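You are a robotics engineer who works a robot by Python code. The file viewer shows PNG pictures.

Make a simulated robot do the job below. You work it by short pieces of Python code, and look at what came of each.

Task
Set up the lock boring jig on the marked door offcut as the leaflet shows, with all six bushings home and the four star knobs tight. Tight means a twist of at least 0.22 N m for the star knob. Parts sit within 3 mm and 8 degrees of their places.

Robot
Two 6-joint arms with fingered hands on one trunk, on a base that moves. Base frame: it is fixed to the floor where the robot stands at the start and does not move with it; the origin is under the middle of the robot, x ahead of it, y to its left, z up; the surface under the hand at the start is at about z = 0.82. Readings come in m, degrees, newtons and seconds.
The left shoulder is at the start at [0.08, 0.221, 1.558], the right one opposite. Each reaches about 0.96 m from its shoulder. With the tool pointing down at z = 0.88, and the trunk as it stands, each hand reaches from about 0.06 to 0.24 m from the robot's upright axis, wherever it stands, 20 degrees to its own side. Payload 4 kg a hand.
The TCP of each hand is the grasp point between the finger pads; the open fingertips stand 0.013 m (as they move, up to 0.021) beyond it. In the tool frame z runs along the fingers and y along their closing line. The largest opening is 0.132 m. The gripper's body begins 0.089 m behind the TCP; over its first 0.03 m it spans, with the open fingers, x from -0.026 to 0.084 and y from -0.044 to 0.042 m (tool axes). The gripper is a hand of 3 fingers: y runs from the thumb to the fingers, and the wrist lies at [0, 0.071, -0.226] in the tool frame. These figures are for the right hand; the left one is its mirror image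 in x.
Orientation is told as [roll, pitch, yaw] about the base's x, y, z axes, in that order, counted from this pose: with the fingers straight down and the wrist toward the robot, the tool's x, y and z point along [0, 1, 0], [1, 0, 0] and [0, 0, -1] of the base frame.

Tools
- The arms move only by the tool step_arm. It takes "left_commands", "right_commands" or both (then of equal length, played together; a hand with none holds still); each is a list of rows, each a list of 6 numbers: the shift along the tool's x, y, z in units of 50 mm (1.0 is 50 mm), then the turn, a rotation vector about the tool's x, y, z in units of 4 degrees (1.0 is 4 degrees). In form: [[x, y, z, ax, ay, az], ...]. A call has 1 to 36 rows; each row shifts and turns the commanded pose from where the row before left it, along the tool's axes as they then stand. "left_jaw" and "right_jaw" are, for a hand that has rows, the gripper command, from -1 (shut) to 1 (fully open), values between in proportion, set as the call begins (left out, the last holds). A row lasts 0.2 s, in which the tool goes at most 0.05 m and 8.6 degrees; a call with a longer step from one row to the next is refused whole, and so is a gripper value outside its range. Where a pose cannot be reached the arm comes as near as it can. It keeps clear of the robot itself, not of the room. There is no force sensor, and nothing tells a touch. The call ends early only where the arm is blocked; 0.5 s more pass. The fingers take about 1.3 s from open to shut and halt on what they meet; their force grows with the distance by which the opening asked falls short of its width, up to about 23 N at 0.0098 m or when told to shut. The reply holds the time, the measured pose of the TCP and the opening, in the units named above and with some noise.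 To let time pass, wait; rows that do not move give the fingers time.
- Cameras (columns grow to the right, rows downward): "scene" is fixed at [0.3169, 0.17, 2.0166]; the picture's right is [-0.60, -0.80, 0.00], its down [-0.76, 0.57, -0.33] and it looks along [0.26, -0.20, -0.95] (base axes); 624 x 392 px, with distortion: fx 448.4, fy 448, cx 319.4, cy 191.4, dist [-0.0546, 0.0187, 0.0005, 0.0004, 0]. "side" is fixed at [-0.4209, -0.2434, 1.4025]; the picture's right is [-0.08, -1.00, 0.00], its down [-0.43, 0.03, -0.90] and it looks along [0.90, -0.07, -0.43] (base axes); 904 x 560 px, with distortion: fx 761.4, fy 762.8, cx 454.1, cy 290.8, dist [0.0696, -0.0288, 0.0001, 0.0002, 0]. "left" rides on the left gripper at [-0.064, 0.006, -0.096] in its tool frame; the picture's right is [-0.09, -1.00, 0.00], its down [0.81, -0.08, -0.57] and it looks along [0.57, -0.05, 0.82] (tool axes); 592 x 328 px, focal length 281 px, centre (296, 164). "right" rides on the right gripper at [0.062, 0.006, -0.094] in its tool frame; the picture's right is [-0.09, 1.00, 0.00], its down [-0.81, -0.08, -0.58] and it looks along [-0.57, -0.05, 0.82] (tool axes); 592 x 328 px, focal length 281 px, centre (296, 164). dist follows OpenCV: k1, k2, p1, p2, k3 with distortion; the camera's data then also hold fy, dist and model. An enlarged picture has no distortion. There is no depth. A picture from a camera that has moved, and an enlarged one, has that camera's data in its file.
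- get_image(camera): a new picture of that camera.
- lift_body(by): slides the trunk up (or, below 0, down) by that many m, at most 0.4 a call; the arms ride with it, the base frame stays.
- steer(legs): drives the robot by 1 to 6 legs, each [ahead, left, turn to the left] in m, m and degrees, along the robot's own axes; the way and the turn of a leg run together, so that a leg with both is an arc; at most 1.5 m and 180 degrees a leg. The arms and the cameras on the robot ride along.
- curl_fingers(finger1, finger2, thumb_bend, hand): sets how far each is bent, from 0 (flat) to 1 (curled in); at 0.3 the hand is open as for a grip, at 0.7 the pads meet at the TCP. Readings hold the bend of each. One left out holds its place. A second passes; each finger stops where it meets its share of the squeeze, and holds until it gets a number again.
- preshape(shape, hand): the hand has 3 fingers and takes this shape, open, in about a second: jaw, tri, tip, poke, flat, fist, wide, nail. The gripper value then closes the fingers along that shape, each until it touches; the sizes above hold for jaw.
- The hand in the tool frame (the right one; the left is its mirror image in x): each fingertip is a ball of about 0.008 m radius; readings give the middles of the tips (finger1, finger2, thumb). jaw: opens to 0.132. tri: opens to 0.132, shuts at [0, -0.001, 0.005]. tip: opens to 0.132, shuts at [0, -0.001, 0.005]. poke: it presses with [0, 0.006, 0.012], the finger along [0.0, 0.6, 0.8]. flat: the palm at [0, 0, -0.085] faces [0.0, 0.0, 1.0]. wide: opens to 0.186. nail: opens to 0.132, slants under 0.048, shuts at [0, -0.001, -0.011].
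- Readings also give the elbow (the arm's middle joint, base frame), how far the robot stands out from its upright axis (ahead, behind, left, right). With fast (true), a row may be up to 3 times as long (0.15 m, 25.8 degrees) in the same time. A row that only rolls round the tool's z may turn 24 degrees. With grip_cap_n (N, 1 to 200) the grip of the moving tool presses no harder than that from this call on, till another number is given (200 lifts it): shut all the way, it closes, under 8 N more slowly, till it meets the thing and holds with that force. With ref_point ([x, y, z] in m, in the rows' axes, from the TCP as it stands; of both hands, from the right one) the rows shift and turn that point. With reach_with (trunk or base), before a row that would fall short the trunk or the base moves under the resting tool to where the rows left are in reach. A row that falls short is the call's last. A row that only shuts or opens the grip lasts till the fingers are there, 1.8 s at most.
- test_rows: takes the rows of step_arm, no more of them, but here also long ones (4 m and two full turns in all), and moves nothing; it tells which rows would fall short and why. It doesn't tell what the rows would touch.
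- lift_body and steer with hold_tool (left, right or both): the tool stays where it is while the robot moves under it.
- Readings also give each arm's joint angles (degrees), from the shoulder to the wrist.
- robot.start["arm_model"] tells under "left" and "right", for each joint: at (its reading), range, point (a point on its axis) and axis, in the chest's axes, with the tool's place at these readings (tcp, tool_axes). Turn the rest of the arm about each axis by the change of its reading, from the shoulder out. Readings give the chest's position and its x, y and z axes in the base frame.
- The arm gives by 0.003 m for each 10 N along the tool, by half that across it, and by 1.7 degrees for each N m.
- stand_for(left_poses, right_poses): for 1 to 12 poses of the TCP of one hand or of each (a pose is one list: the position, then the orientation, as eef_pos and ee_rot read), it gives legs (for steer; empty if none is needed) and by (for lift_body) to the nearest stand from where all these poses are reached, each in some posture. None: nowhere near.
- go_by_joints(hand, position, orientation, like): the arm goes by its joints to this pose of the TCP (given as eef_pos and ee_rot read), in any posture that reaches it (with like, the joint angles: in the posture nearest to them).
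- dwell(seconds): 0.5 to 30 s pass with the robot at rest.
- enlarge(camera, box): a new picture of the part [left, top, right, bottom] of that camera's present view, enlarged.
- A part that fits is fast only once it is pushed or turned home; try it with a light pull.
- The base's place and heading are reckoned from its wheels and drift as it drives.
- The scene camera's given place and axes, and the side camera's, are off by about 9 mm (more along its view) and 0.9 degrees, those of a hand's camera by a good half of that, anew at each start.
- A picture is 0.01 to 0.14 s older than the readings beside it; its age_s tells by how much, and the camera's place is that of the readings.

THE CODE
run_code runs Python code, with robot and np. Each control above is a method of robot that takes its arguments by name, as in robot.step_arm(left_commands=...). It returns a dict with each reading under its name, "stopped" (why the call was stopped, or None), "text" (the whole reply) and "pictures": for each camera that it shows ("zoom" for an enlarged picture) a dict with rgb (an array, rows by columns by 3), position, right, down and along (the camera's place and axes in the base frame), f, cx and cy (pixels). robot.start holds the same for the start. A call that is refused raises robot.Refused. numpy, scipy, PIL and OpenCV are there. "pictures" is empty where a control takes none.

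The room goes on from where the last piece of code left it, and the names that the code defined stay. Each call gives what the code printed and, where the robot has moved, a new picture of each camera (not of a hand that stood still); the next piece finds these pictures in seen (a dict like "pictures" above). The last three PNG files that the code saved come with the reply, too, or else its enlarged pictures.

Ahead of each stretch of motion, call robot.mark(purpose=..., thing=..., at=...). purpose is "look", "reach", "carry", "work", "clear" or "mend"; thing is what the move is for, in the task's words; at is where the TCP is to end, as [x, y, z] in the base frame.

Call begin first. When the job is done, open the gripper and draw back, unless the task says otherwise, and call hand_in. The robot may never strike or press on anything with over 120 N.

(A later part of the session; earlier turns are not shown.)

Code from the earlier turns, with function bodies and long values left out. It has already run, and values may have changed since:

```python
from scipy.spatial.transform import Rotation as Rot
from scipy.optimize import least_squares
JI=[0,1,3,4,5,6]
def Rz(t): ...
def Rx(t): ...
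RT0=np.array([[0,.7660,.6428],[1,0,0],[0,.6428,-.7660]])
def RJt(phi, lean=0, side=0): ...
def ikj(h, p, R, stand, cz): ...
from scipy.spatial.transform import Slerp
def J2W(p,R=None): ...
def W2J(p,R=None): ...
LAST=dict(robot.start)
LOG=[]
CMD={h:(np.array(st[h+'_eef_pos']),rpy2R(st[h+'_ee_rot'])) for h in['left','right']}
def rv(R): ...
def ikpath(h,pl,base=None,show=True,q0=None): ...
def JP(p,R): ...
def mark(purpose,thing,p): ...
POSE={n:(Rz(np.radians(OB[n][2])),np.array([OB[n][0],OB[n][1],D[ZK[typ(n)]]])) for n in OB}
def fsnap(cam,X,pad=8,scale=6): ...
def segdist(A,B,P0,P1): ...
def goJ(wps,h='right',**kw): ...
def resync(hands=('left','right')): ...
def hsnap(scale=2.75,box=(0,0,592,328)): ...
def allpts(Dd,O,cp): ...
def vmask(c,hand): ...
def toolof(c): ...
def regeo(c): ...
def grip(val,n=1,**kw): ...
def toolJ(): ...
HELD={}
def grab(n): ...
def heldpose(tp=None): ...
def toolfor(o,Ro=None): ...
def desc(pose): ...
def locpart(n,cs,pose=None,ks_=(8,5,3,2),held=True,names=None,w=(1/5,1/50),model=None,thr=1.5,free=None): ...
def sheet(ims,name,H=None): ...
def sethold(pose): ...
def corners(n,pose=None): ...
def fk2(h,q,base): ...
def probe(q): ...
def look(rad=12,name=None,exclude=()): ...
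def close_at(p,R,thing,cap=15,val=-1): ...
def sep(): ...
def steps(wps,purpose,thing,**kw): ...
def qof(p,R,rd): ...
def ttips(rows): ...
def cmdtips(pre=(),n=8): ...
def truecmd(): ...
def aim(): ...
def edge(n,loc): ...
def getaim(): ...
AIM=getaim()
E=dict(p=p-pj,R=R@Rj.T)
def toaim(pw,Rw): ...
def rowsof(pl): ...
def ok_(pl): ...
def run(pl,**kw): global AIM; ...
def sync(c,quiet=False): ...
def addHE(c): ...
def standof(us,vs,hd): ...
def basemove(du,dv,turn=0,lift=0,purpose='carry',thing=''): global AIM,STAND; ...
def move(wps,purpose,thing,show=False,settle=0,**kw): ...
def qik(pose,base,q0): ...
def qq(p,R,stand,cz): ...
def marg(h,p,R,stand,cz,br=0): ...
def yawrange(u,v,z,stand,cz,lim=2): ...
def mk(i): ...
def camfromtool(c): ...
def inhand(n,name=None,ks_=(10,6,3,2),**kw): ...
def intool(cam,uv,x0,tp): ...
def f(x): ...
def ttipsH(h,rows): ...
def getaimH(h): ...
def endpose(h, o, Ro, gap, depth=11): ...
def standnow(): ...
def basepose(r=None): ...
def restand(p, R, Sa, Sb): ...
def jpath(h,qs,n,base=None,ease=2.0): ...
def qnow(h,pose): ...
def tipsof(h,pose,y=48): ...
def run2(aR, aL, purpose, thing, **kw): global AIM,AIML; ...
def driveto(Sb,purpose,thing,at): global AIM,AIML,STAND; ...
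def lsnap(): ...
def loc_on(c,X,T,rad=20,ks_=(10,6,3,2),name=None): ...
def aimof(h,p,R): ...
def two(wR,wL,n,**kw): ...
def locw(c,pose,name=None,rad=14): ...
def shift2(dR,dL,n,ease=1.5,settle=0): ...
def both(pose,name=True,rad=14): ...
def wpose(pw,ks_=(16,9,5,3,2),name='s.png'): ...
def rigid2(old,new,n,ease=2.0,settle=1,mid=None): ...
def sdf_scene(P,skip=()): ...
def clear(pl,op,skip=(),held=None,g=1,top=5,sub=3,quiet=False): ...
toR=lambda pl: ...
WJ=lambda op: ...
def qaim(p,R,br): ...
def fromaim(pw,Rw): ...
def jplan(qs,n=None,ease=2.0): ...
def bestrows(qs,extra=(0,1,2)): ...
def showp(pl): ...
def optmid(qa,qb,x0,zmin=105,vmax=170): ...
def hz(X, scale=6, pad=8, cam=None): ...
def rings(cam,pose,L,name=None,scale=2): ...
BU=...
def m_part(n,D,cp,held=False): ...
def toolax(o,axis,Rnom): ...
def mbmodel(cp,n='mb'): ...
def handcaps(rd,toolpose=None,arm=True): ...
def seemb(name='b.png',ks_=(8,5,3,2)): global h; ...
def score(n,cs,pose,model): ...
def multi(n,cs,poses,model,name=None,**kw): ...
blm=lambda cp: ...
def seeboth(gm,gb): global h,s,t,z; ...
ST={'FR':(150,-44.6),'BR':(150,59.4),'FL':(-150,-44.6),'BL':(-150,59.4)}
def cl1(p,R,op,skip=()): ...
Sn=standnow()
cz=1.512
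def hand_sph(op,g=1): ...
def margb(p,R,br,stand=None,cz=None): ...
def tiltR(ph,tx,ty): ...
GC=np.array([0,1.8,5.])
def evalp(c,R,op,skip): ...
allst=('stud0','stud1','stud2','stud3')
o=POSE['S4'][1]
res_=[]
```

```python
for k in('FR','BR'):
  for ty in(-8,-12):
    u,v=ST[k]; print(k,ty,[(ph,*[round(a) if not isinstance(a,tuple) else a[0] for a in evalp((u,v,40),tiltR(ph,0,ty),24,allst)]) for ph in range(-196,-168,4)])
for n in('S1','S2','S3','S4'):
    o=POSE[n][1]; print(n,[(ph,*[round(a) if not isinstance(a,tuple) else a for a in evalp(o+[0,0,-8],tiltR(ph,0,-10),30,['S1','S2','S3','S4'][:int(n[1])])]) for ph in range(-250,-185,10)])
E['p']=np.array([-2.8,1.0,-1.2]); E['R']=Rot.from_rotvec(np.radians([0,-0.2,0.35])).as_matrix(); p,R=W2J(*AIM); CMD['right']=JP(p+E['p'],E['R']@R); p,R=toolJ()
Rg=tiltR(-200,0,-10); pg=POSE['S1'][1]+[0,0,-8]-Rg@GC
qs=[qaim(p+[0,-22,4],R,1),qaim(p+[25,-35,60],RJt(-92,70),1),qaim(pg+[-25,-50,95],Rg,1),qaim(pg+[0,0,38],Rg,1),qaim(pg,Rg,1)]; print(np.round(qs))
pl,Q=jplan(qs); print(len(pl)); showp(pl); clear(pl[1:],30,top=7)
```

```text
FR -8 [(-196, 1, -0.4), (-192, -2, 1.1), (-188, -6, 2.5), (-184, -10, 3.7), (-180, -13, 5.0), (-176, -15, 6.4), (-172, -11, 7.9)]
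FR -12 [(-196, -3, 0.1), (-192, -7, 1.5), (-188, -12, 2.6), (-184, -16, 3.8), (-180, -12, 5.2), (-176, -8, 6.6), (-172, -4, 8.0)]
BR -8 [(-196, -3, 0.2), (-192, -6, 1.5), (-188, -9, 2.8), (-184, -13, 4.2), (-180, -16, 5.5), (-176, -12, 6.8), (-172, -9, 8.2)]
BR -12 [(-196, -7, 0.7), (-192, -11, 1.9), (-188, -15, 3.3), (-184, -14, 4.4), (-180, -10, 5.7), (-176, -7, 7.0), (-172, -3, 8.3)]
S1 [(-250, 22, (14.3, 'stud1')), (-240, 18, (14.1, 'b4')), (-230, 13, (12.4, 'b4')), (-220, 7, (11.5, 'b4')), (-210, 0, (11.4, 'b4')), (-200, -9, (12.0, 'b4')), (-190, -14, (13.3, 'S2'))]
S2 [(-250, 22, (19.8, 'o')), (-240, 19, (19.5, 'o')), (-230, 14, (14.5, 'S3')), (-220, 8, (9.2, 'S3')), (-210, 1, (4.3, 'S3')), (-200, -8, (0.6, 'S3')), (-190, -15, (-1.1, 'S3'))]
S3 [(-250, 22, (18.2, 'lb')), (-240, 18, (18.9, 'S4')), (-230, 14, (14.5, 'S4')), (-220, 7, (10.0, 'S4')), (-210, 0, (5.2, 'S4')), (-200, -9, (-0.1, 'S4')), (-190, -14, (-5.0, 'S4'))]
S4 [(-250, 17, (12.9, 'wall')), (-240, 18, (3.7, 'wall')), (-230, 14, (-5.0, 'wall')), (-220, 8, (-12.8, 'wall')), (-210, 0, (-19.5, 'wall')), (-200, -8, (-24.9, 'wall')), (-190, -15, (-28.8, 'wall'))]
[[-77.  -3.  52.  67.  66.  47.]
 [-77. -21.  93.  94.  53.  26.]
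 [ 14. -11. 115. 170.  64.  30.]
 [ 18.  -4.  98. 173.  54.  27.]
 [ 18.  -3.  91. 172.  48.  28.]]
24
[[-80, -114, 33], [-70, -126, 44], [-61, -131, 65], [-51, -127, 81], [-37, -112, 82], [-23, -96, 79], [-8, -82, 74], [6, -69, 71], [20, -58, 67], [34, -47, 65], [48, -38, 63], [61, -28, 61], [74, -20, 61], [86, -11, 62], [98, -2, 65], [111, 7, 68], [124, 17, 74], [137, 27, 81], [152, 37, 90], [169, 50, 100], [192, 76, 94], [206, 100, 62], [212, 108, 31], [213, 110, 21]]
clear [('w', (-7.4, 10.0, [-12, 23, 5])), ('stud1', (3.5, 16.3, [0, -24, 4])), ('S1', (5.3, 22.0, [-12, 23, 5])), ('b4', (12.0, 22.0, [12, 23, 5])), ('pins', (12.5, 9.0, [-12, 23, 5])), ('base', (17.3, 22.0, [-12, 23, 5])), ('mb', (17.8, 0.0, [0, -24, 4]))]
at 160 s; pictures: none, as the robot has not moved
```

```python
def qpos(pj,q0,base=None):
    # arm joints 1-3 that put the TCP (aim) at pj with the wrist joints of q0
    base=base or basepose(); tg=J2W(np.asarray(pj,float)-E['p']); s_=least_squares(lambda x:(fk2('right',np.r_[x,q0[3:]],base)[0]-tg)*1000,q0[:3]); return np.r_[s_.x,q0[3:]]
def between(qa,qb,pts):
    A=fromaim(*fk2('right',qa,basepose())[:2]); B=fromaim(*fk2('right',qb,basepose())[:2]); P=np.array([W2J(A[0])]+list(pts)+[W2J(B[0])]); L=np.r_[0,np.cumsum(np.linalg.norm(np.diff(P,axis=0),axis=1))]
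    out=[]
    for s_ in np.linspace(0,L[-1],9)[1:-1]:
        f=s_/L[-1]; out.append(qpos([np.interp(s_,L,P[:,i]) for i in range(3)],qa*(1-f)+qb*f))
    return [qa]+out+[qb]
for k in('FR','BR'):
  for ty in(6,10):
    u,v=ST[k]; print(k,ty,[(ph,*[round(a) if not isinstance(a,tuple) else a[0] for a in evalp((u,v,40),tiltR(ph,0,ty),24,allst)]) for ph in range(-192,-164,4)])
for n in('S1','S2'):
    o=POSE[n][1]; print(n,[(ph,*[round(a) if not isinstance(a,tuple) else a for a in evalp(o+[0,0,-8],tiltR(ph,0,8),30,['S1','S2','S3','S4'][:int(n[1])])]) for ph in range(-230,-175,10)])
Rg=tiltR(-200,0,8); pg=POSE['S1'][1]+[0,0,-8]-Rg@GC
qs=between(qaim(p+[0,-22,6],R,1),qaim(pg+[0,0,45],Rg,1),[[-55,-135,95],[40,-60,120],[170,70,120]])+[qaim(pg,Rg,1)]; print(np.round(qs))
pl,Q=jplan(qs); print(len(pl)); showp(pl); clear(pl[1:],30,top=7); ok_(pl)
```

```text
FR 6 [(-192, 13, -0.4), (-188, 11, 1.5), (-184, 9, 3.1), (-180, 6, 4.8), (-176, 3, 6.4), (-172, 0, 7.8), (-168, -3, 9.0)]
FR 10 [(-192, 17, -0.9), (-188, 15, 1.1), (-184, 13, 2.9), (-180, 11, 4.6), (-176, 8, 6.3), (-172, 6, 7.9), (-168, 3, 8.2)]
BR 6 [(-192, 9, -1.4), (-188, 7, 0.2), (-184, 4, 1.8), (-180, 1, 3.5), (-176, -2, 5.2), (-172, -5, 7.0), (-168, -8, 8.9)]
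BR 10 [(-192, 13, -2.3), (-188, 11, -0.9), (-184, 8, 0.7), (-180, 6, 2.5), (-176, 3, 4.3), (-172, 0, 6.3), (-168, -3, 8.3)]
S1 [(-230, 22, (11.8, 'base')), (-220, 20, (11.7, 'base')), (-210, 16, (12.9, 'base')), (-200, 11, (14.1, 'S2')), (-190, 4, (9.4, 'S2')), (-180, -3, (6.2, 'S2'))]
S2 [(-230, 23, (10.9, 'S3')), (-220, 20, (5.8, 'S3')), (-210, 16, (1.6, 'S3')), (-200, 11, (-0.7, 'S3')), (-190, 5, (-0.8, 'S3')), (-180, -3, (1.4, 'S3'))]
[[-77.  -4.  53.  67.  66.  46.]
 [-79. -15.  79.  78.  66.  45.]
 [-72. -19.  93.  89.  66.  43.]
 [-60. -21. 102.  99.  66.  41.]
 [-45. -19. 108. 110.  65.  40.]
 [-29. -16. 110. 121.  65.  38.]
 [-14. -12. 110. 131.  65.  36.]
 [ -2.  -6. 106. 142.  65.  34.]
 [  8.   1.  94. 153.  65.  33.]
 [  8.   2.  86. 151.  58.  37.]]
20
[[-81, -114, 35], [-74, -128, 53], [-62, -131, 76], [-45, -122, 91], [-26, -109, 100], [-8, -95, 106], [11, -81, 111], [28, -67, 115], [45, -52, 117], [61, -37, 118], [77, -22, 119], [94, -6, 119], [111, 12, 119], [129, 30, 119], [148, 49, 115], [167, 68, 108], [186, 87, 92], [204, 105, 63], [211, 110, 32], [211, 110, 21]]
clear [('S1', (5.2, 17.3, [12, 23, 5])), ('stud1', (12.0, 14.7, [-12, 23, 5])), ('S2', (14.2, 18.0, [0, -34, -12])), ('base', (14.8, 18.0, [-12, 23, 5])), ('b4', (15.4, 18.0, [12, 23, 5])), ('mb', (22.2, 0.0, [0, -24, 4])), ('bl', (29.0, 0.0, [0, -24, 4]))]
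at 160 s; pictures: scene, side
```

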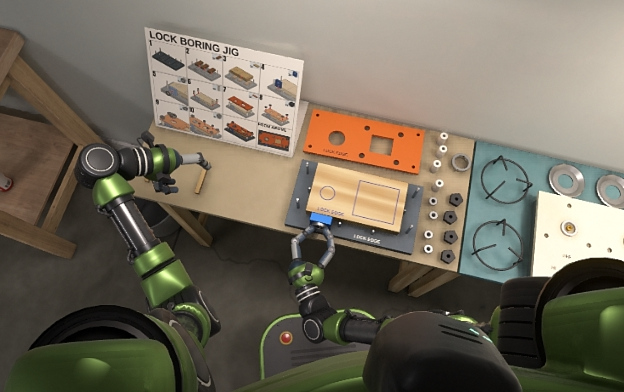

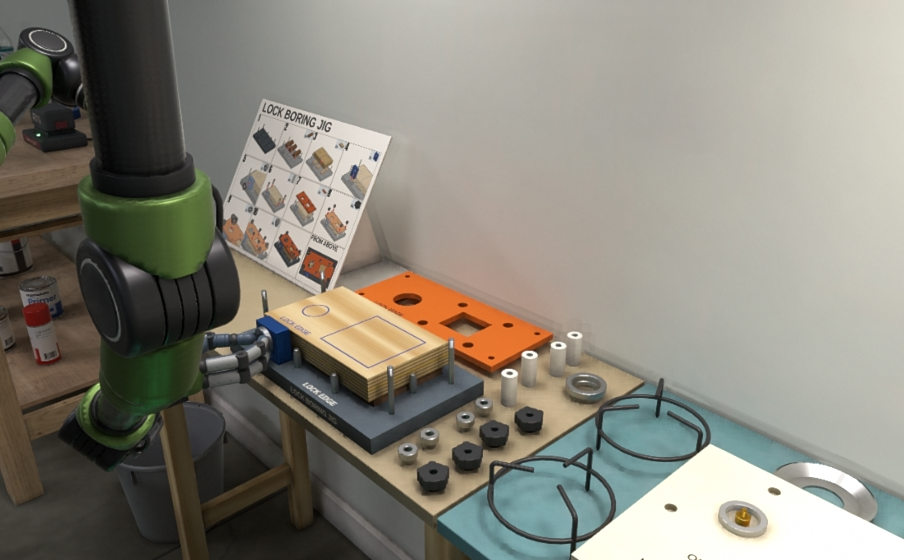

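```python
qs=between(qaim(p+[0,-22,6],R,1),qaim(pg+[0,0,52],Rg,1),[[-55,-135,95],[40,-60,122],[175,75,122]])+[qaim(pg+[0,0,26],Rg,1)]
pl,Q=jplan(qs); a=clear(pl[1:],32,top=4); assert a[0][1][0]>8; ok_(pl); mark('reach','spacer',pl[-1][0]); r=run(pl,right_jaw=WJ(32))
h=look(rad=30,name='a.png')
```

```text
clear [('S1', (13.6, 18.0, [-12, 24, 5])), ('stud1', (17.0, 15.3, [-12, 24, 5])), ('mb', (22.2, 0.0, [0, -25, 4])), ('S2', (25.7, 18.0, [0, -25, 4]))]
t=164.6 right jig [215.1 110.2  48.1] err(jig mm) [3.7 0.  1.5] rot err [-0.02  0.22 -0.56] w 0.0321 tips [[12.4, 23.6, 5.0], [-11.6, 23.7, 5.0], [0.0, -26.2, 4.6]] q [  8.5   0.8  92.  151.8  62.4  34.5] chest 1.5115 stopped None
loccam n 536 inl 400 med 0.33 sd [0.06 0.07 0.03 0.29 0.31 0.15]
tool (vision) [210.34 110.15  47.72] y-heading 159.8 z [ 0.1275 -0.0443 -0.9908] E [-3.85  0.95 -0.08] [ 0.22 -0.02  0.15]
at 165 s; pictures: scene, right, side, a.png
```

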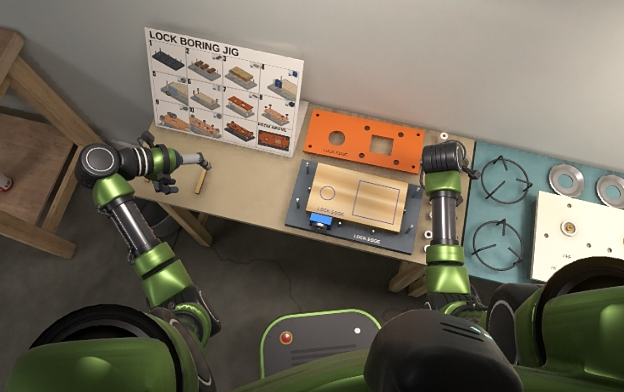

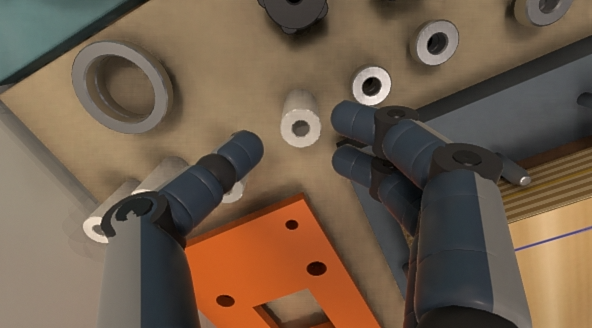

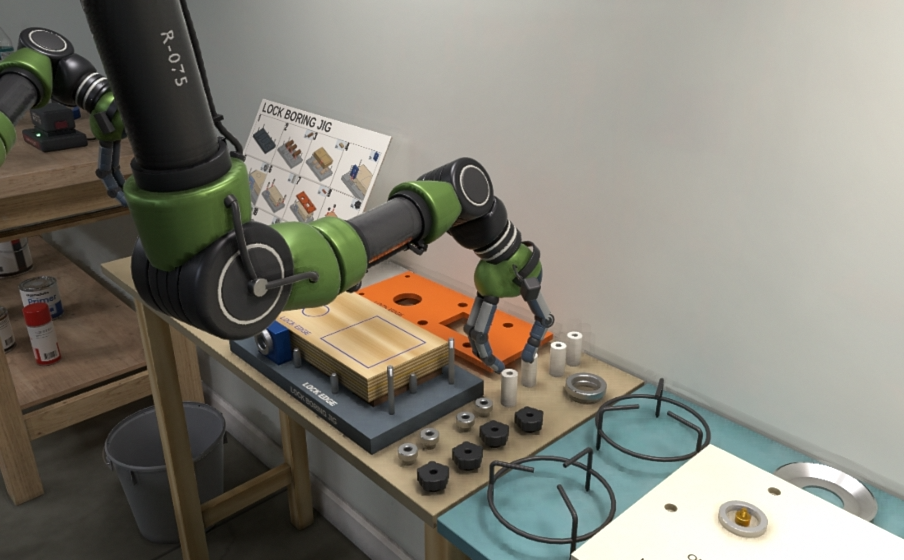

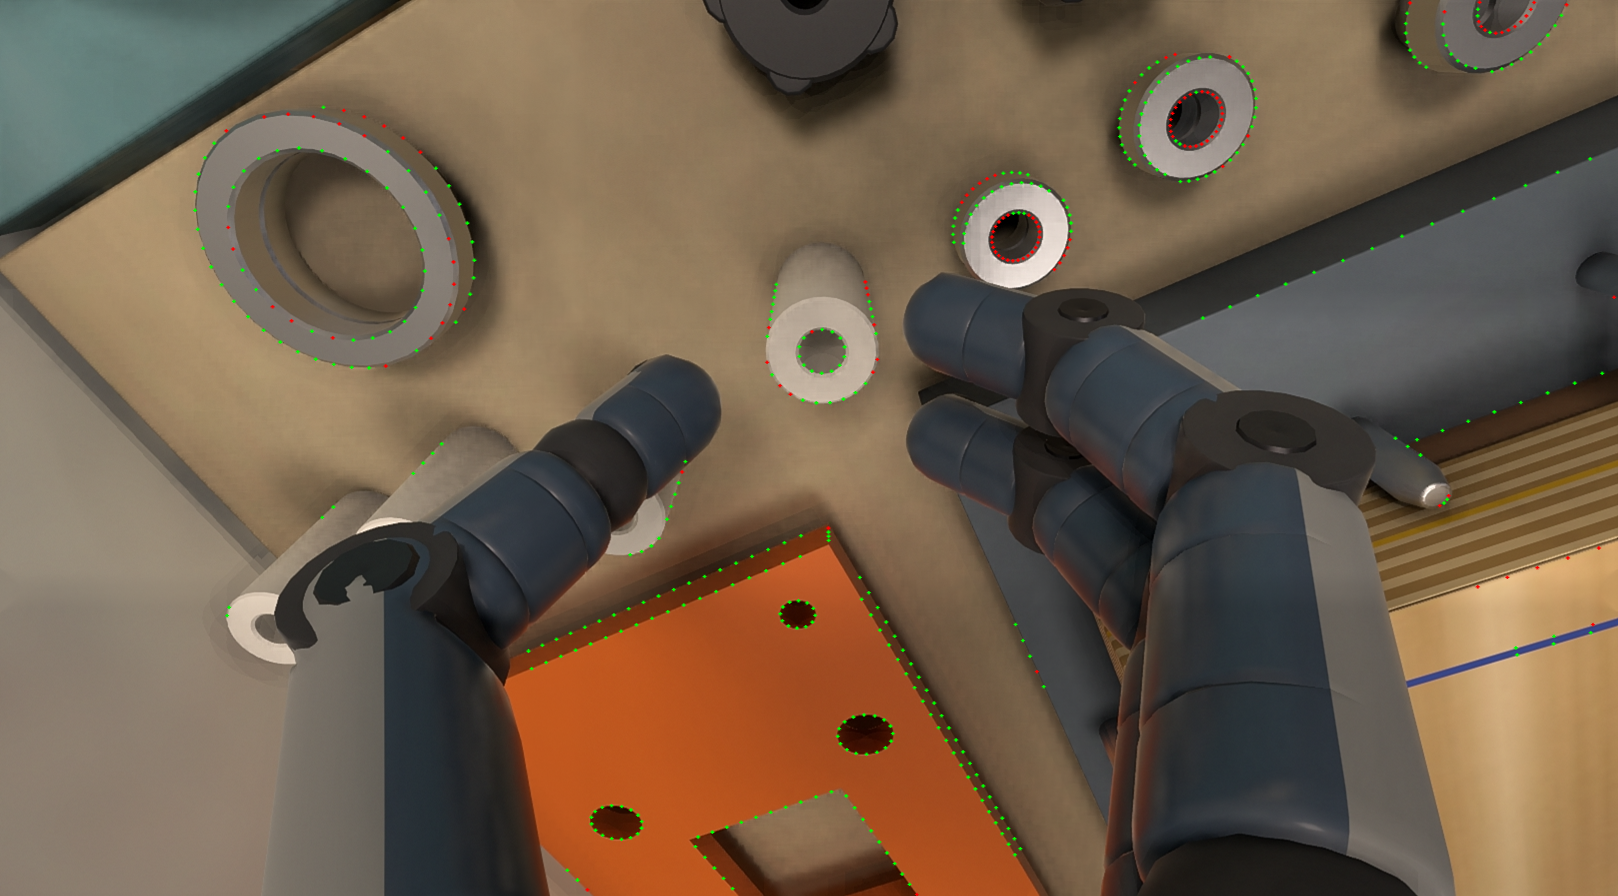

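```python
BU['b']['ri']=5.0
move([(pg,Rg)],'reach','spacer',n=3,settle=1)
h=look(rad=6); p,R=toolJ(); print('spacer middle in tool',(POSE['S1'][1]+[0,0,-8]-p)@R)
grip(WJ(2),1,grip_cap_n=10); print('sep',sep())
def seeS(n,name='b.png',ks_=(10,6,3,2),rad=0,fixed=('side',)):
    global h
    h=look(rad=rad,exclude=(n,)); cs=[hz(corners(n),scale=4,pad=8,cam=h)]+[fsnap(c,corners(n),pad=15,scale=6) for c in fixed]
    q=locpart(n,cs,ks_=ks_,w=(0.2,0.2,0.2,0.02,0.02,5),names=name); print('bottom',(q[1]-47*q[0][:,2]).round(2)); return q
q=seeS('S1'); POSE['S1']=q; grab('S1'); print(HELD['t'],np.degrees(rv(HELD['R'])))
```

```text
t=165.7 right jig [215.8 109.4  19.1] err(jig mm) [ 4.4 -0.8 -1.5] rot err [-0.19  0.07 -0.06] w 0.0321 tips [[12.4, 23.6, 5.0], [-11.6, 23.7, 5.0], [0.0, -26.2, 4.6]] q [  8.7   1.3  86.7 150.8  58.2  36.4] chest 1.5115 stopped None
loccam n 459 inl 369 med 0.32 sd [0.04 0.05 0.02 0.22 0.28 0.13]
tool (vision) [211.68 110.54  19.79] y-heading 160.25 z [ 0.13   -0.0475 -0.9904] E [-3.55  1.29 -0.88] [0.19 0.03 0.39]
spacer middle in tool [-0.0538  2.2194  4.1837]
t=167.5 right jig [215.5 109.4  19.1] err(jig mm) [ 3.8 -1.1 -0.7] rot err [-0.16  0.01 -0.31] w 0.0139 tips [[11.8, 15.4, 4.6], [-12.3, 16.3, 5.3], [-0.4, -13.5, 2.7]] q [  8.6   1.3  86.7 150.7  58.3  36.5] chest 1.5115 stopped None
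sep 29.349999999999998
loccam n 420 inl 337 med 0.33 sd [0.05 0.05 0.03 0.24 0.29 0.14]
tool (vision) [211.37 110.34  19.66] y-heading 160.21 z [ 0.1301 -0.0478 -0.9904] E [-3.86  1.09 -1.01] [0.18 0.03 0.35]
S1 at [210.66 106.38  24.22] tilt/yaw(deg about u,v,z) [ 3.5  -1.77  0.01] ['32/38 med 0.29', '38/39 med 0.24'] sd [0.05 0.04 0.06 1.37 1.33 0.2 ]
bottom [212.11 109.24 -22.67]
[ 1.2971  3.9757 -4.4205] [-172.0117   29.5917  -10.2041]
at 168 s; pictures: scene, right, side, b.png
```

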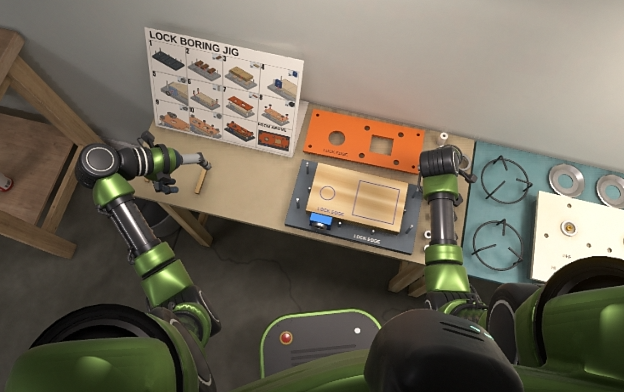

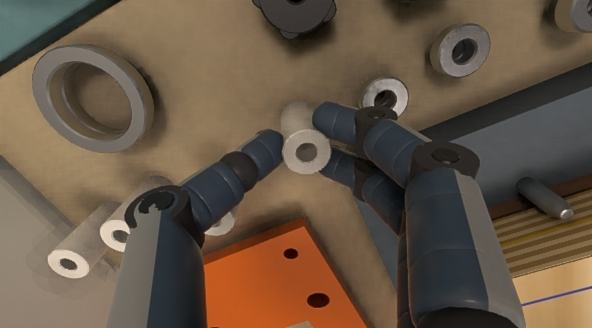

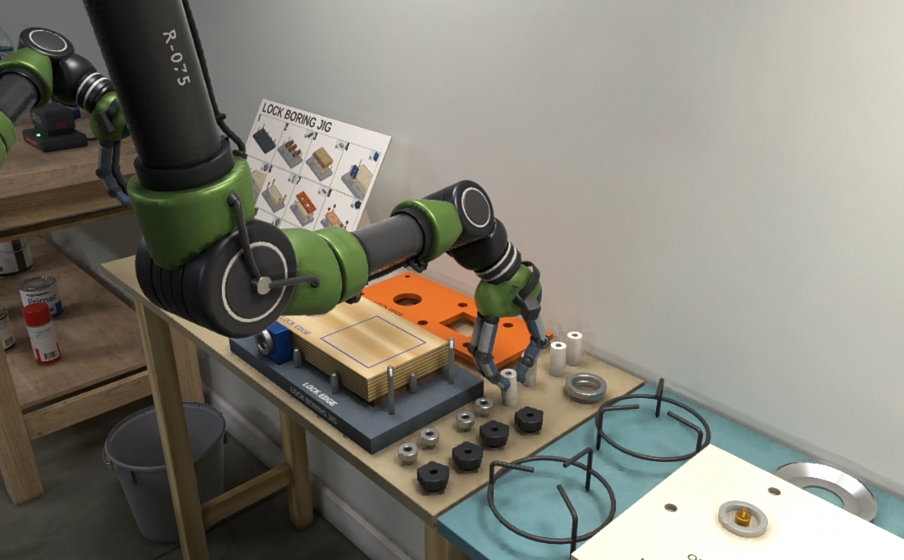

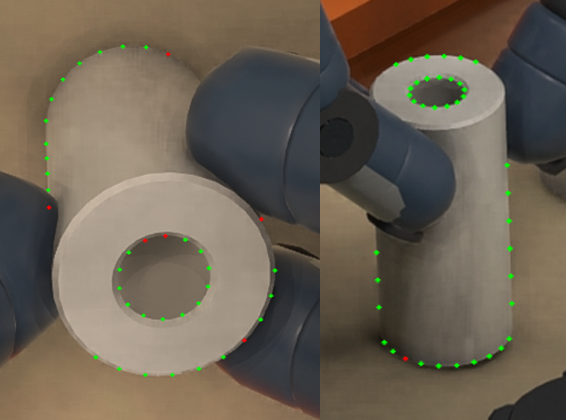

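```python
def bestplace(k,phs,Rh0,ztop=47.3,op=24):
    u,v=ST[k]; out=[]
    for ph in phs:
        p,R=toolax((u,v,ztop),(0,0,1),Rz(np.radians(ph))@Rh0); m=min(margb(p+[0,0,dz],R,1) for dz in(0,80)); c=cl1(p,R,op,allst+(HELD['n'],)); out.append((min(m/1.3,c[0]),ph,round(m),c,R))
    b=max(out,key=lambda a:a[0]); print('place',k,b[1:4]); return b[4]
def yawof(R): return np.degrees(np.arctan2(-R[0,1],R[1,1]))
def carryS(k,phs,via=(),gap=6):
    n=HELD['n']; p,R=toolJ(); Rp=bestplace(k,phs,Rz(-np.radians(yawof(R)))@R); u,v=ST[k]
    end=toolax((u,v,69.6+gap+47),(0,0,1),Rp); d=end[0]-p; d[2]=0; d/=np.linalg.norm(d); sl=Slerp([0,1],Rot.from_matrix([R,Rp]))
    wps=[(p+[0,0,45],R),(np.r_[(p+d*25)[:2],end[0][2]+2],sl(0.25).as_matrix())]+[(np.array(a,float),sl(f).as_matrix()) for a,f in via]+[(end[0]-d*18+[0,0,10],Rp),end]
    a=clear(goJ(wps)[2:],16,held=n,top=4); assert a[0][1][0]>3
    move(wps,'carry','spacer',settle=1,show=True)
    q=seeS(n,rad=12,ks_=(14,8,4,2),fixed=('side','scene')); sethold(q); print('stud',ST[k]); return q
q=carryS('FR',range(-196,-166,2))
```

```text
place FR (-180, 5, (4.1, 'w'))
clear [('stud0', (8.0, 4.7, 'held')), ('stud1', (26.5, 1.7, 'held')), ('w', (31.5, 5.0, 'held')), ('S2', (57.6, 0.0, 'held'))]
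right 9 rows; q min [ -7. -18.  88. 151.  60.  20.] max [  8.   2. 122. 160.  74.  36.] step 8.0 unreach 0
t=169.6 right jig [156.4 -39.9 119. ] err(jig mm) [7.1 1.  1.2] rot err [-0.25 -0.12 -0.37] w 0.014 tips [[11.8, 15.4, 4.6], [-12.3, 16.3, 5.3], [-0.4, -13.5, 2.7]] q [ -5.4 -19.  122.9 159.5  73.5  22.2] chest 1.5115 stopped None
loccam n 813 inl 619 med 0.25 sd [0.07 0.05 0.05 0.2  0.29 0.1 ]
tool (vision) [152.34 -39.12 118.53] y-heading -179.98 z [ 0.1313 -0.0698 -0.9889] E [-0.81  2.92 -0.27] [ 0.09 -0.03  0.37]
S1 at [152.74 -42.55 123.01] tilt/yaw(deg about u,v,z) [-0.98 -0.86 19.81] ['35/39 med 0.33', '32/36 med 0.39', '0'] sd [0.05 0.03 0.06 1.15 1.32 0.2 ]
bottom [153.56 -43.22  76.02]
in hand [ 0.95  3.73 -4.13] [-172.9   29.8   -9. ]
stud (150, -44.6)
at 170 s; pictures: scene, right, side, b.png
```

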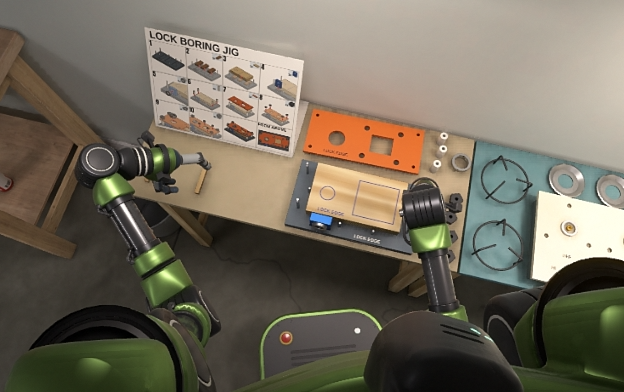

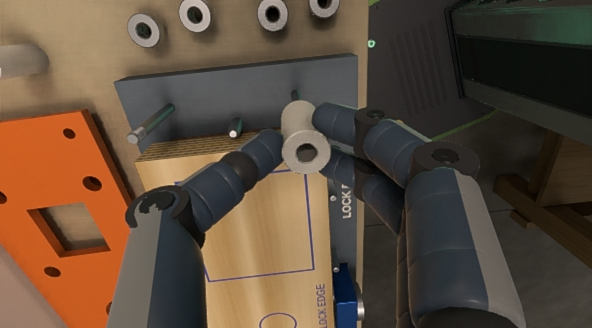

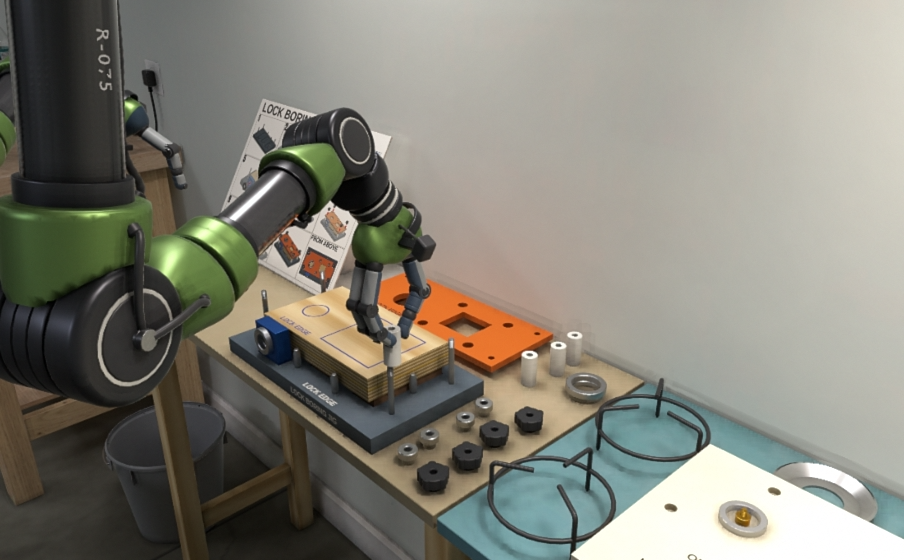

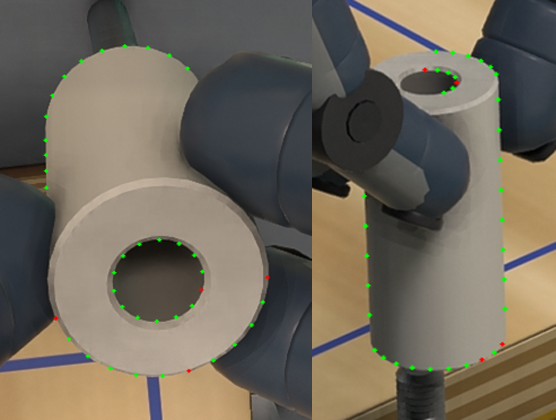

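```python
print(qnow('right',AIM).round(2),np.array(LAST['right_joint angles'])[JI]); A=getaim(); print(W2J(A[0]),W2J(AIM[0]),np.degrees(rv(A[1]@AIM[1].T)))
print(LAST['chest position'],LAST['chest axes'],[ (l['time'],l['chest position']) for l in LOG[-5:]])
```

```text
[ -5.85 -18.61 122.62 159.3   73.76  22.54] [ -5.4 -19.  122.9 159.5  73.5  22.2]
[153.8538 -41.0436 118.1139] [153.1532 -42.0365 118.7976] [-0.0293 -0.0153 -0.0285]
[0.2075, 0.1912, 1.5115] [[0.8421, -0.5393, -0.0015], [0.5393, 0.8421, -0.0004], [0.0015, -0.0005, 1.0]] [(159.9, [0.2074, 0.1909, 1.5114]), (164.6, [0.208, 0.1908, 1.5115]), (165.7, [0.2081, 0.1906, 1.5115]), (167.5, [0.2081, 0.1907, 1.5115]), (169.6, [0.2075, 0.1912, 1.5115])]
at 170 s; pictures: scene, side
```

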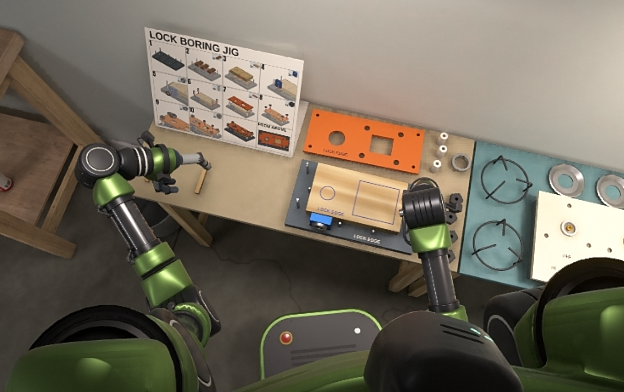

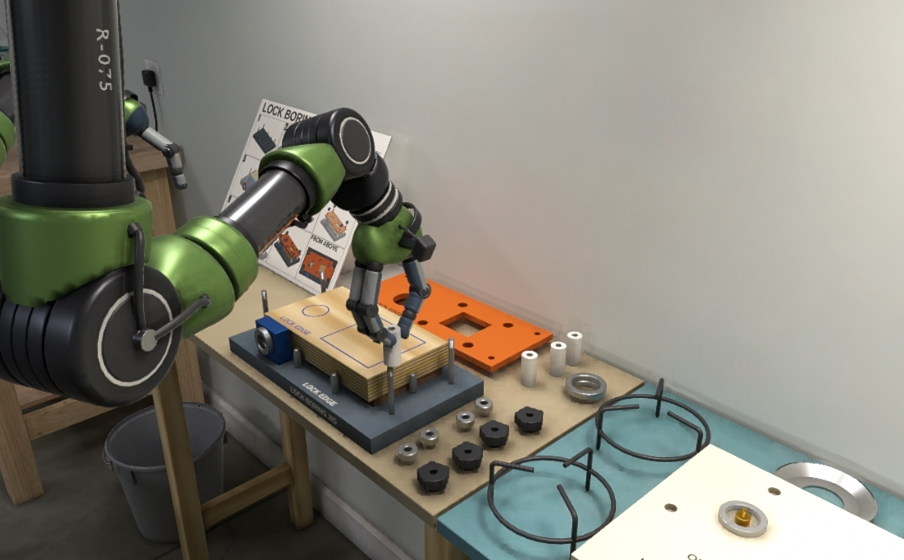

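```python
def servo(foot_t,L,gain=0.8,thing='',n=2,settle=1,purpose='carry',axis=(0,0,1)):
    p,R=toolJ(); Ro_,o=heldpose(); foot=o-L*Ro_[:,2]; axis=np.array(axis,float); d=np.array(foot_t,float)-foot; da=(d@axis)*axis; d=da+gain*(d-da)
    tg=toolax(foot+d+L*axis,axis,R); return move([tg],purpose,thing,n=n,settle=settle)
servo((*ST['FR'],72.2),47,0.8,'spacer')
q=seeS('S1',rad=6,ks_=(6,3,2)); sethold(q)
```

```text
t=170.3 right jig [152.2 -42.3 115.5] err(jig mm) [ 2.  -1.4  0.7] rot err [-0.18 -0.17 -0.24] w 0.014 tips [[11.8, 15.4, 4.6], [-12.3, 16.3, 5.3], [-0.4, -13.5, 2.7]] q [ -6.  -19.8 122.9 159.4  71.9  23.5] chest 1.5113 stopped None
loccam n 784 inl 565 med 0.26 sd [0.07 0.05 0.06 0.19 0.29 0.11]
tool (vision) [148.43 -41.21 115.08] y-heading -179.89 z [ 0.1161 -0.0564 -0.9916] E [-2.62  2.54  0.03] [ 0.04 -0.16  0.39]
S1 at [148.9  -44.68 119.47] tilt/yaw(deg about u,v,z) [-0.09 -0.15 19.84] ['30/39 med 0.36', '29/35 med 0.62'] sd [0.05 0.03 0.07 1.18 1.33 0.2 ]
bottom [149.03 -44.73  72.47]
in hand [ 0.95  3.71 -4.1 ] [-173.    29.8   -9. ]
at 170 s; pictures: scene, right, side, b.png
```

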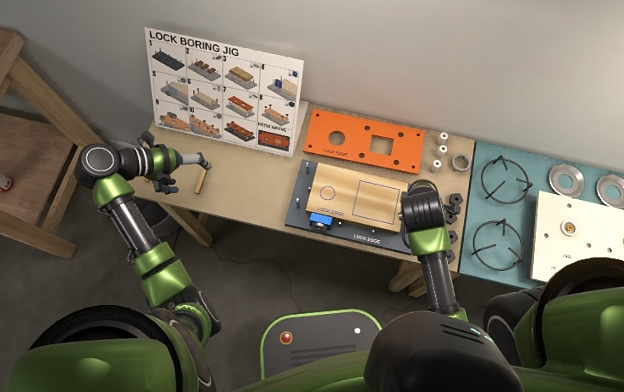

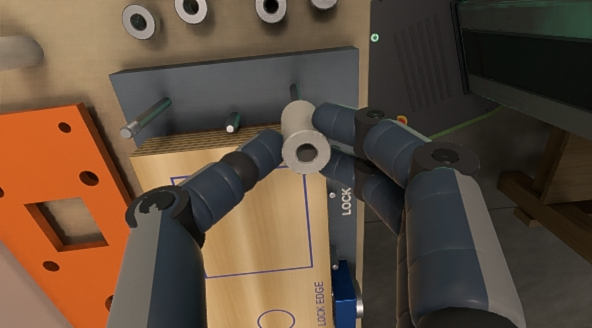

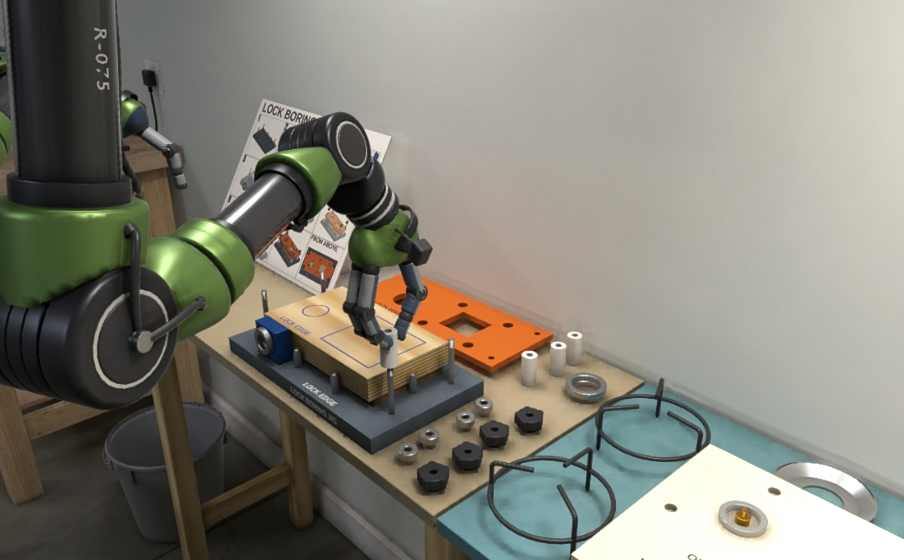

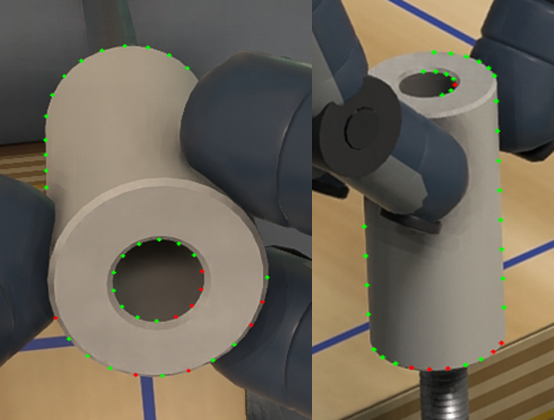

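```python
def feed(d,zs,thing,purpose='carry'):
    p,R=toolJ(); return steps([(p+[d[0],d[1],-z_],R) for z_ in zs],purpose,thing)
feed((1.0,0.2),(0.6,2,4.5,8),'spacer')
q=seeS('S1',rad=6,ks_=(8,5,3,2))
```

```text
t=171.7 right jig [153.1 -41.7 106.6] err(jig mm) [ 3.7 -0.6 -0.5] rot err [-0.13 -0.04 -0.27] w 0.0144 tips [[11.8, 15.4, 4.6], [-12.5, 14.9, 4.0], [0.1, -13.7, 4.1]] q [ -5.9 -20.  121.5 159.2  70.4  24. ] chest 1.5113 stopped None
loccam n 737 inl 543 med 0.24 sd [0.07 0.05 0.06 0.19 0.29 0.11]
tool (vision) [148.97 -41.19 106.12] y-heading -179.9 z [ 0.1164 -0.0555 -0.9916] E [-3.08  2.36 -0.93] [ 0.09 -0.18  0.39]
S1 at [149.57 -44.2  110.72] tilt/yaw(deg about u,v,z) [-0.96  0.55 19.83] ['32/39 med 0.42', '33/35 med 0.55'] sd [0.05 0.03 0.07 1.24 1.46 0.2 ]
bottom [149.26 -45.06  63.73]
at 172 s; pictures: scene, right, side, b.png
```

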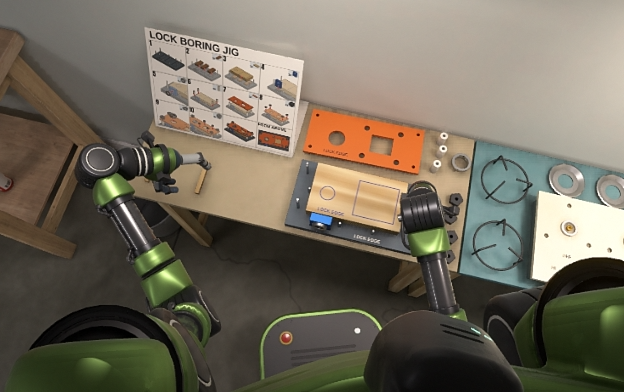

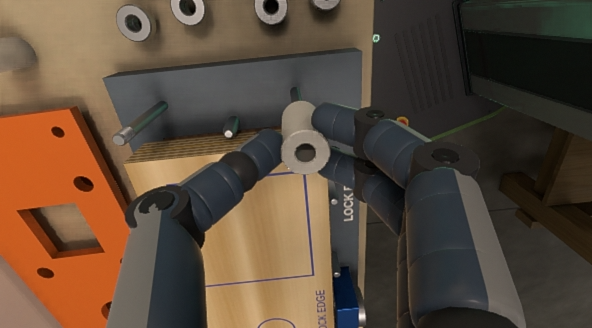

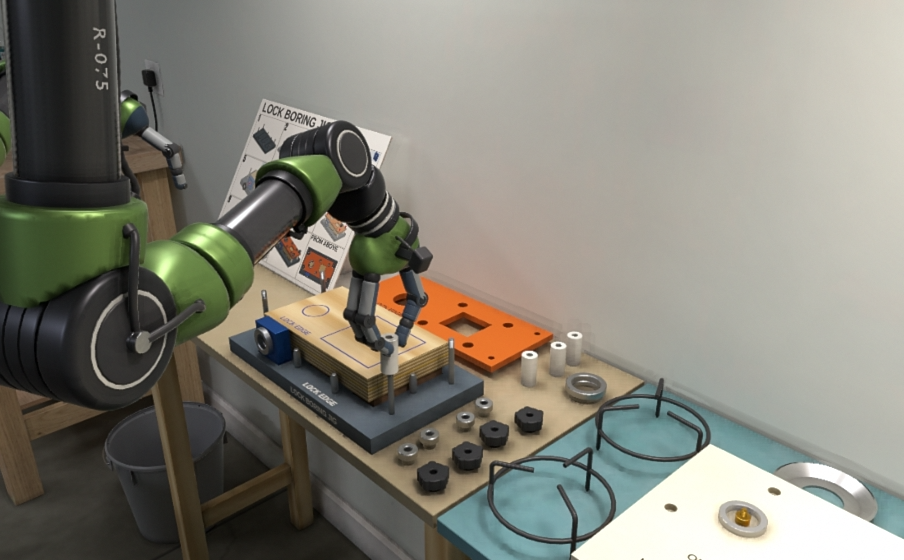

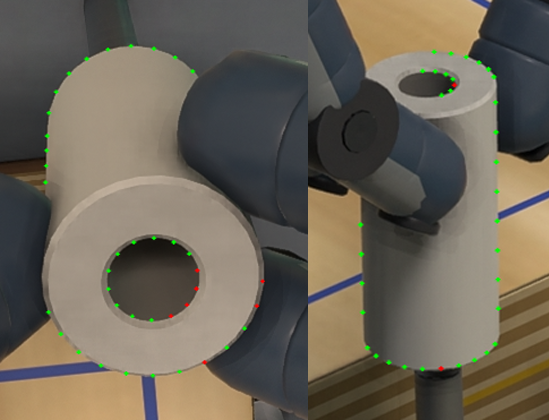

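```python
sethold(q); p,R=toolJ(); dz=q[1][2]-47.2
clear(goJ([(p+[0.5,0,-dz],R)]),16,skip=allst+('S1',),top=2)
move([(p+[0.5,0,-dz],R)],'carry','spacer',n=6)
q=seeS('S1',rad=6,ks_=(8,5,3,2))
```

```text
in hand [ 1.1   3.27 -4.33] [-173.8   30.   -10.1]
clear [('w', (3.2, 3.0, [-12, 23, -4])), ('pins', (21.5, 3.0, [0, -26, -7]))]
t=173.5 right jig [153.  -43.7  42.3] err(jig mm) [ 3.6 -2.5 -0.3] rot err [-0.18 -0.02 -0.27] w 0.0151 tips [[12.5, 14.0, 3.7], [-12.5, 14.9, 4.0], [0.1, -13.7, 4.1]] q [ -5.8 -20.1 111.  157.5  60.4  28.2] chest 1.5113 stopped None
loccam n 450 inl 321 med 0.37 sd [0.07 0.07 0.05 0.43 0.39 0.18]
tool (vision) [149.79 -42.1   41.97] y-heading -179.89 z [ 0.1165 -0.0543 -0.9917] E [-2.76  1.45 -1.56] [ 0.16 -0.19  0.39]
S1 at [149.64 -44.79  47.94] tilt/yaw(deg about u,v,z) [-0.66 -1.43 19.82] ['24/32 med 0.19', '28/33 med 0.16'] sd [0.06 0.03 0.06 1.1  1.47 0.2 ]
bottom [150.89 -45.12   0.96]
at 174 s; pictures: scene, right, side, b.png
```

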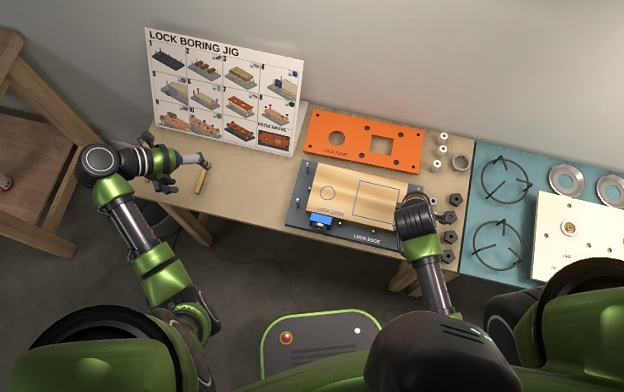

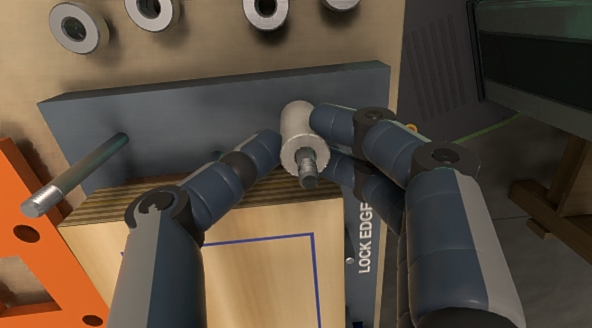

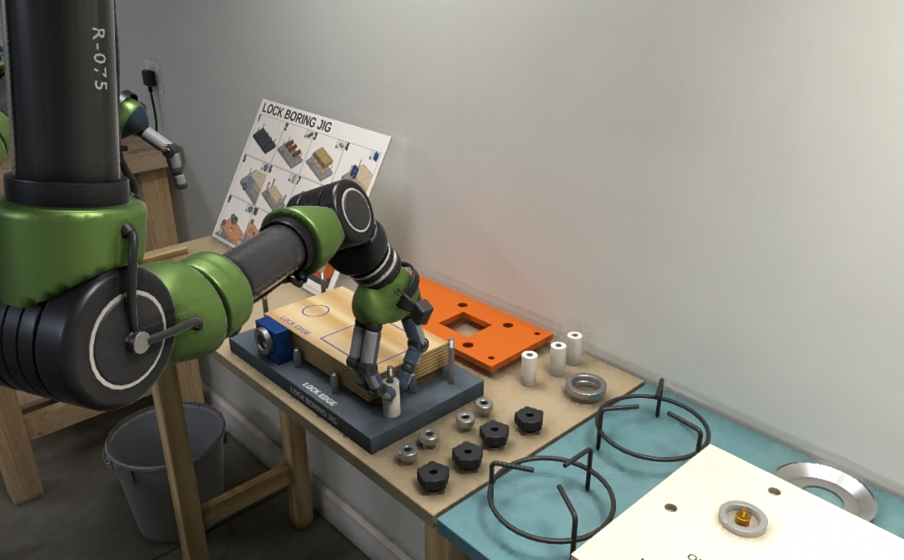

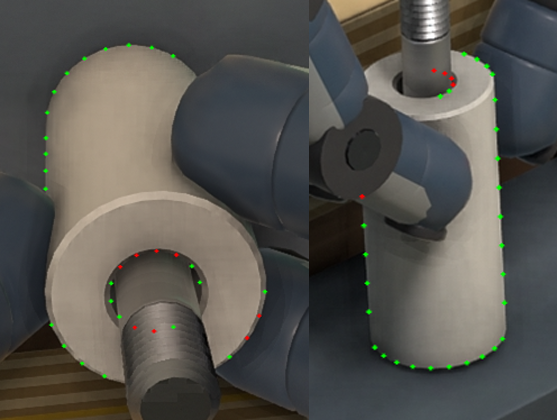

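```python
GC=np.array([0,3.0,4.5]); E0=np.array([-3.3,1.4,-0.8]); ER0=Rot.from_rotvec(np.radians([0.12,-0.08,0.36])).as_matrix()
def setE(e=None,R=None):
    E['p']=np.array(E0 if e is None else e,float); E['R']=ER0 if R is None else R; p,R_=W2J(*AIM); CMD['right']=JP(p+E['p'],E['R']@R_)
    if HELD: POSE[HELD['n']]=heldpose()
def letgo(thing,op,up,n=3,lead=1):
    HELD.clear(); p,R=toolJ(); pl=[JP(p,R)]*lead+goJ([(p+[0,0,up],R)],n=n,ease=1.5); ok_(pl); mark('clear',thing,pl[-1][0]); return run(pl,right_jaw=WJ(op))
def reachS(n,ph,ty,via=(),op=34,zt=105):
    setE(); p,R=toolJ(); Rg=tiltR(ph,-3.5,ty); pg=POSE[n][1]+[0,0,-8]-Rg@GC; sl=Slerp([0,1],Rot.from_matrix([R,Rg]))
    wps=[(np.array(a,float),sl(f).as_matrix()) for a,f in via]+[(pg+[0,0,62],Rg),(pg+[0,0,14],Rg)]
    pl=goJ(wps,ease=2.0); pl=pl[:-1]+[JP(pg+[0,0,d],Rg) for d in(13,5,0,0)]; ikpath('right',pl); a=clear(pl,op,top=4); assert a[0][1][0]>2.5; ok_(pl); mark('reach','spacer',pl[-1][0]); run(pl,right_jaw=WJ(op))
    global h
    h=look(rad=12); p,R=toolJ(); print('spacer middle in tool',((POSE[n][1]+[0,0,-8]-p)@R).round(1))
POSE['S1']=(np.eye(3),np.array([150.1,-44.8,47.3]))
letgo('spacer',25,48)
reachS('S2',-228,8,via=[((180,30,105),0.35)])
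s=fsnap('side',corners('S1'),pad=25); locpart('S1',[s],w=(1,1,0.1,1,1,5),ks_=(4,2),names='s.png')
```

```text
t=175.5 right jig [152.2 -42.8  91. ] err(jig mm) [ 2.4 -0.7  1. ] rot err [-0.25 -0.01 -0.27] w 0.0244 tips [[11.9, 20.0, 4.8], [-11.6, 19.8, 5.0], [0.7, -21.0, 3.3]] q [ -6.  -20.2 119.2 158.8  68.   25. ] chest 1.5113 stopped None
right 13 rows; q min [ -5. -19.  64. 143.  69.  26.] max [  8.  19. 118. 159.  80.  64.] step 10.0 unreach 0
clear [('S2', (5.9, 10.0, [12, 25, 5])), ('S3', (8.6, 11.0, [0, -36, -12])), ('stud0', (12.2, 0.3, [-12, 25, 5])), ('stud1', (17.2, 4.0, [-12, 25, 5]))]
t=178.3 right jig [201.9 167.4  20.2] err(jig mm) [3.  0.1 0.3] rot err [-0.42  0.18 -0.21] w 0.0337 tips [[12.3, 24.6, 5.4], [-12.2, 24.5, 5.4], [-0.2, -25.8, 3.7]] q [  8.2  18.2  65.5 143.9  72.7  63.7] chest 1.5112 stopped None
loccam n 318 inl 249 med 0.34 sd [0.05 0.08 0.06 0.56 0.3  0.17]
tool (vision) [198.54 168.66  19.8 ] y-heading 131.79 z [ 0.0473 -0.1475 -0.9879] E [-3.7   2.72 -0.91] [-0.08 -0.04  0.41]
spacer middle in tool [1.2 3.6 4.6]
S1 at [151.08 -45.56  48.12] tilt/yaw(deg about u,v,z) [-0.01  0.   -0.  ] ['42/47 med 0.25'] sd [0.79 0.61 0.65 1.   0.96 0.2 ]
at 178 s; pictures: scene, right, side, s.png
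```

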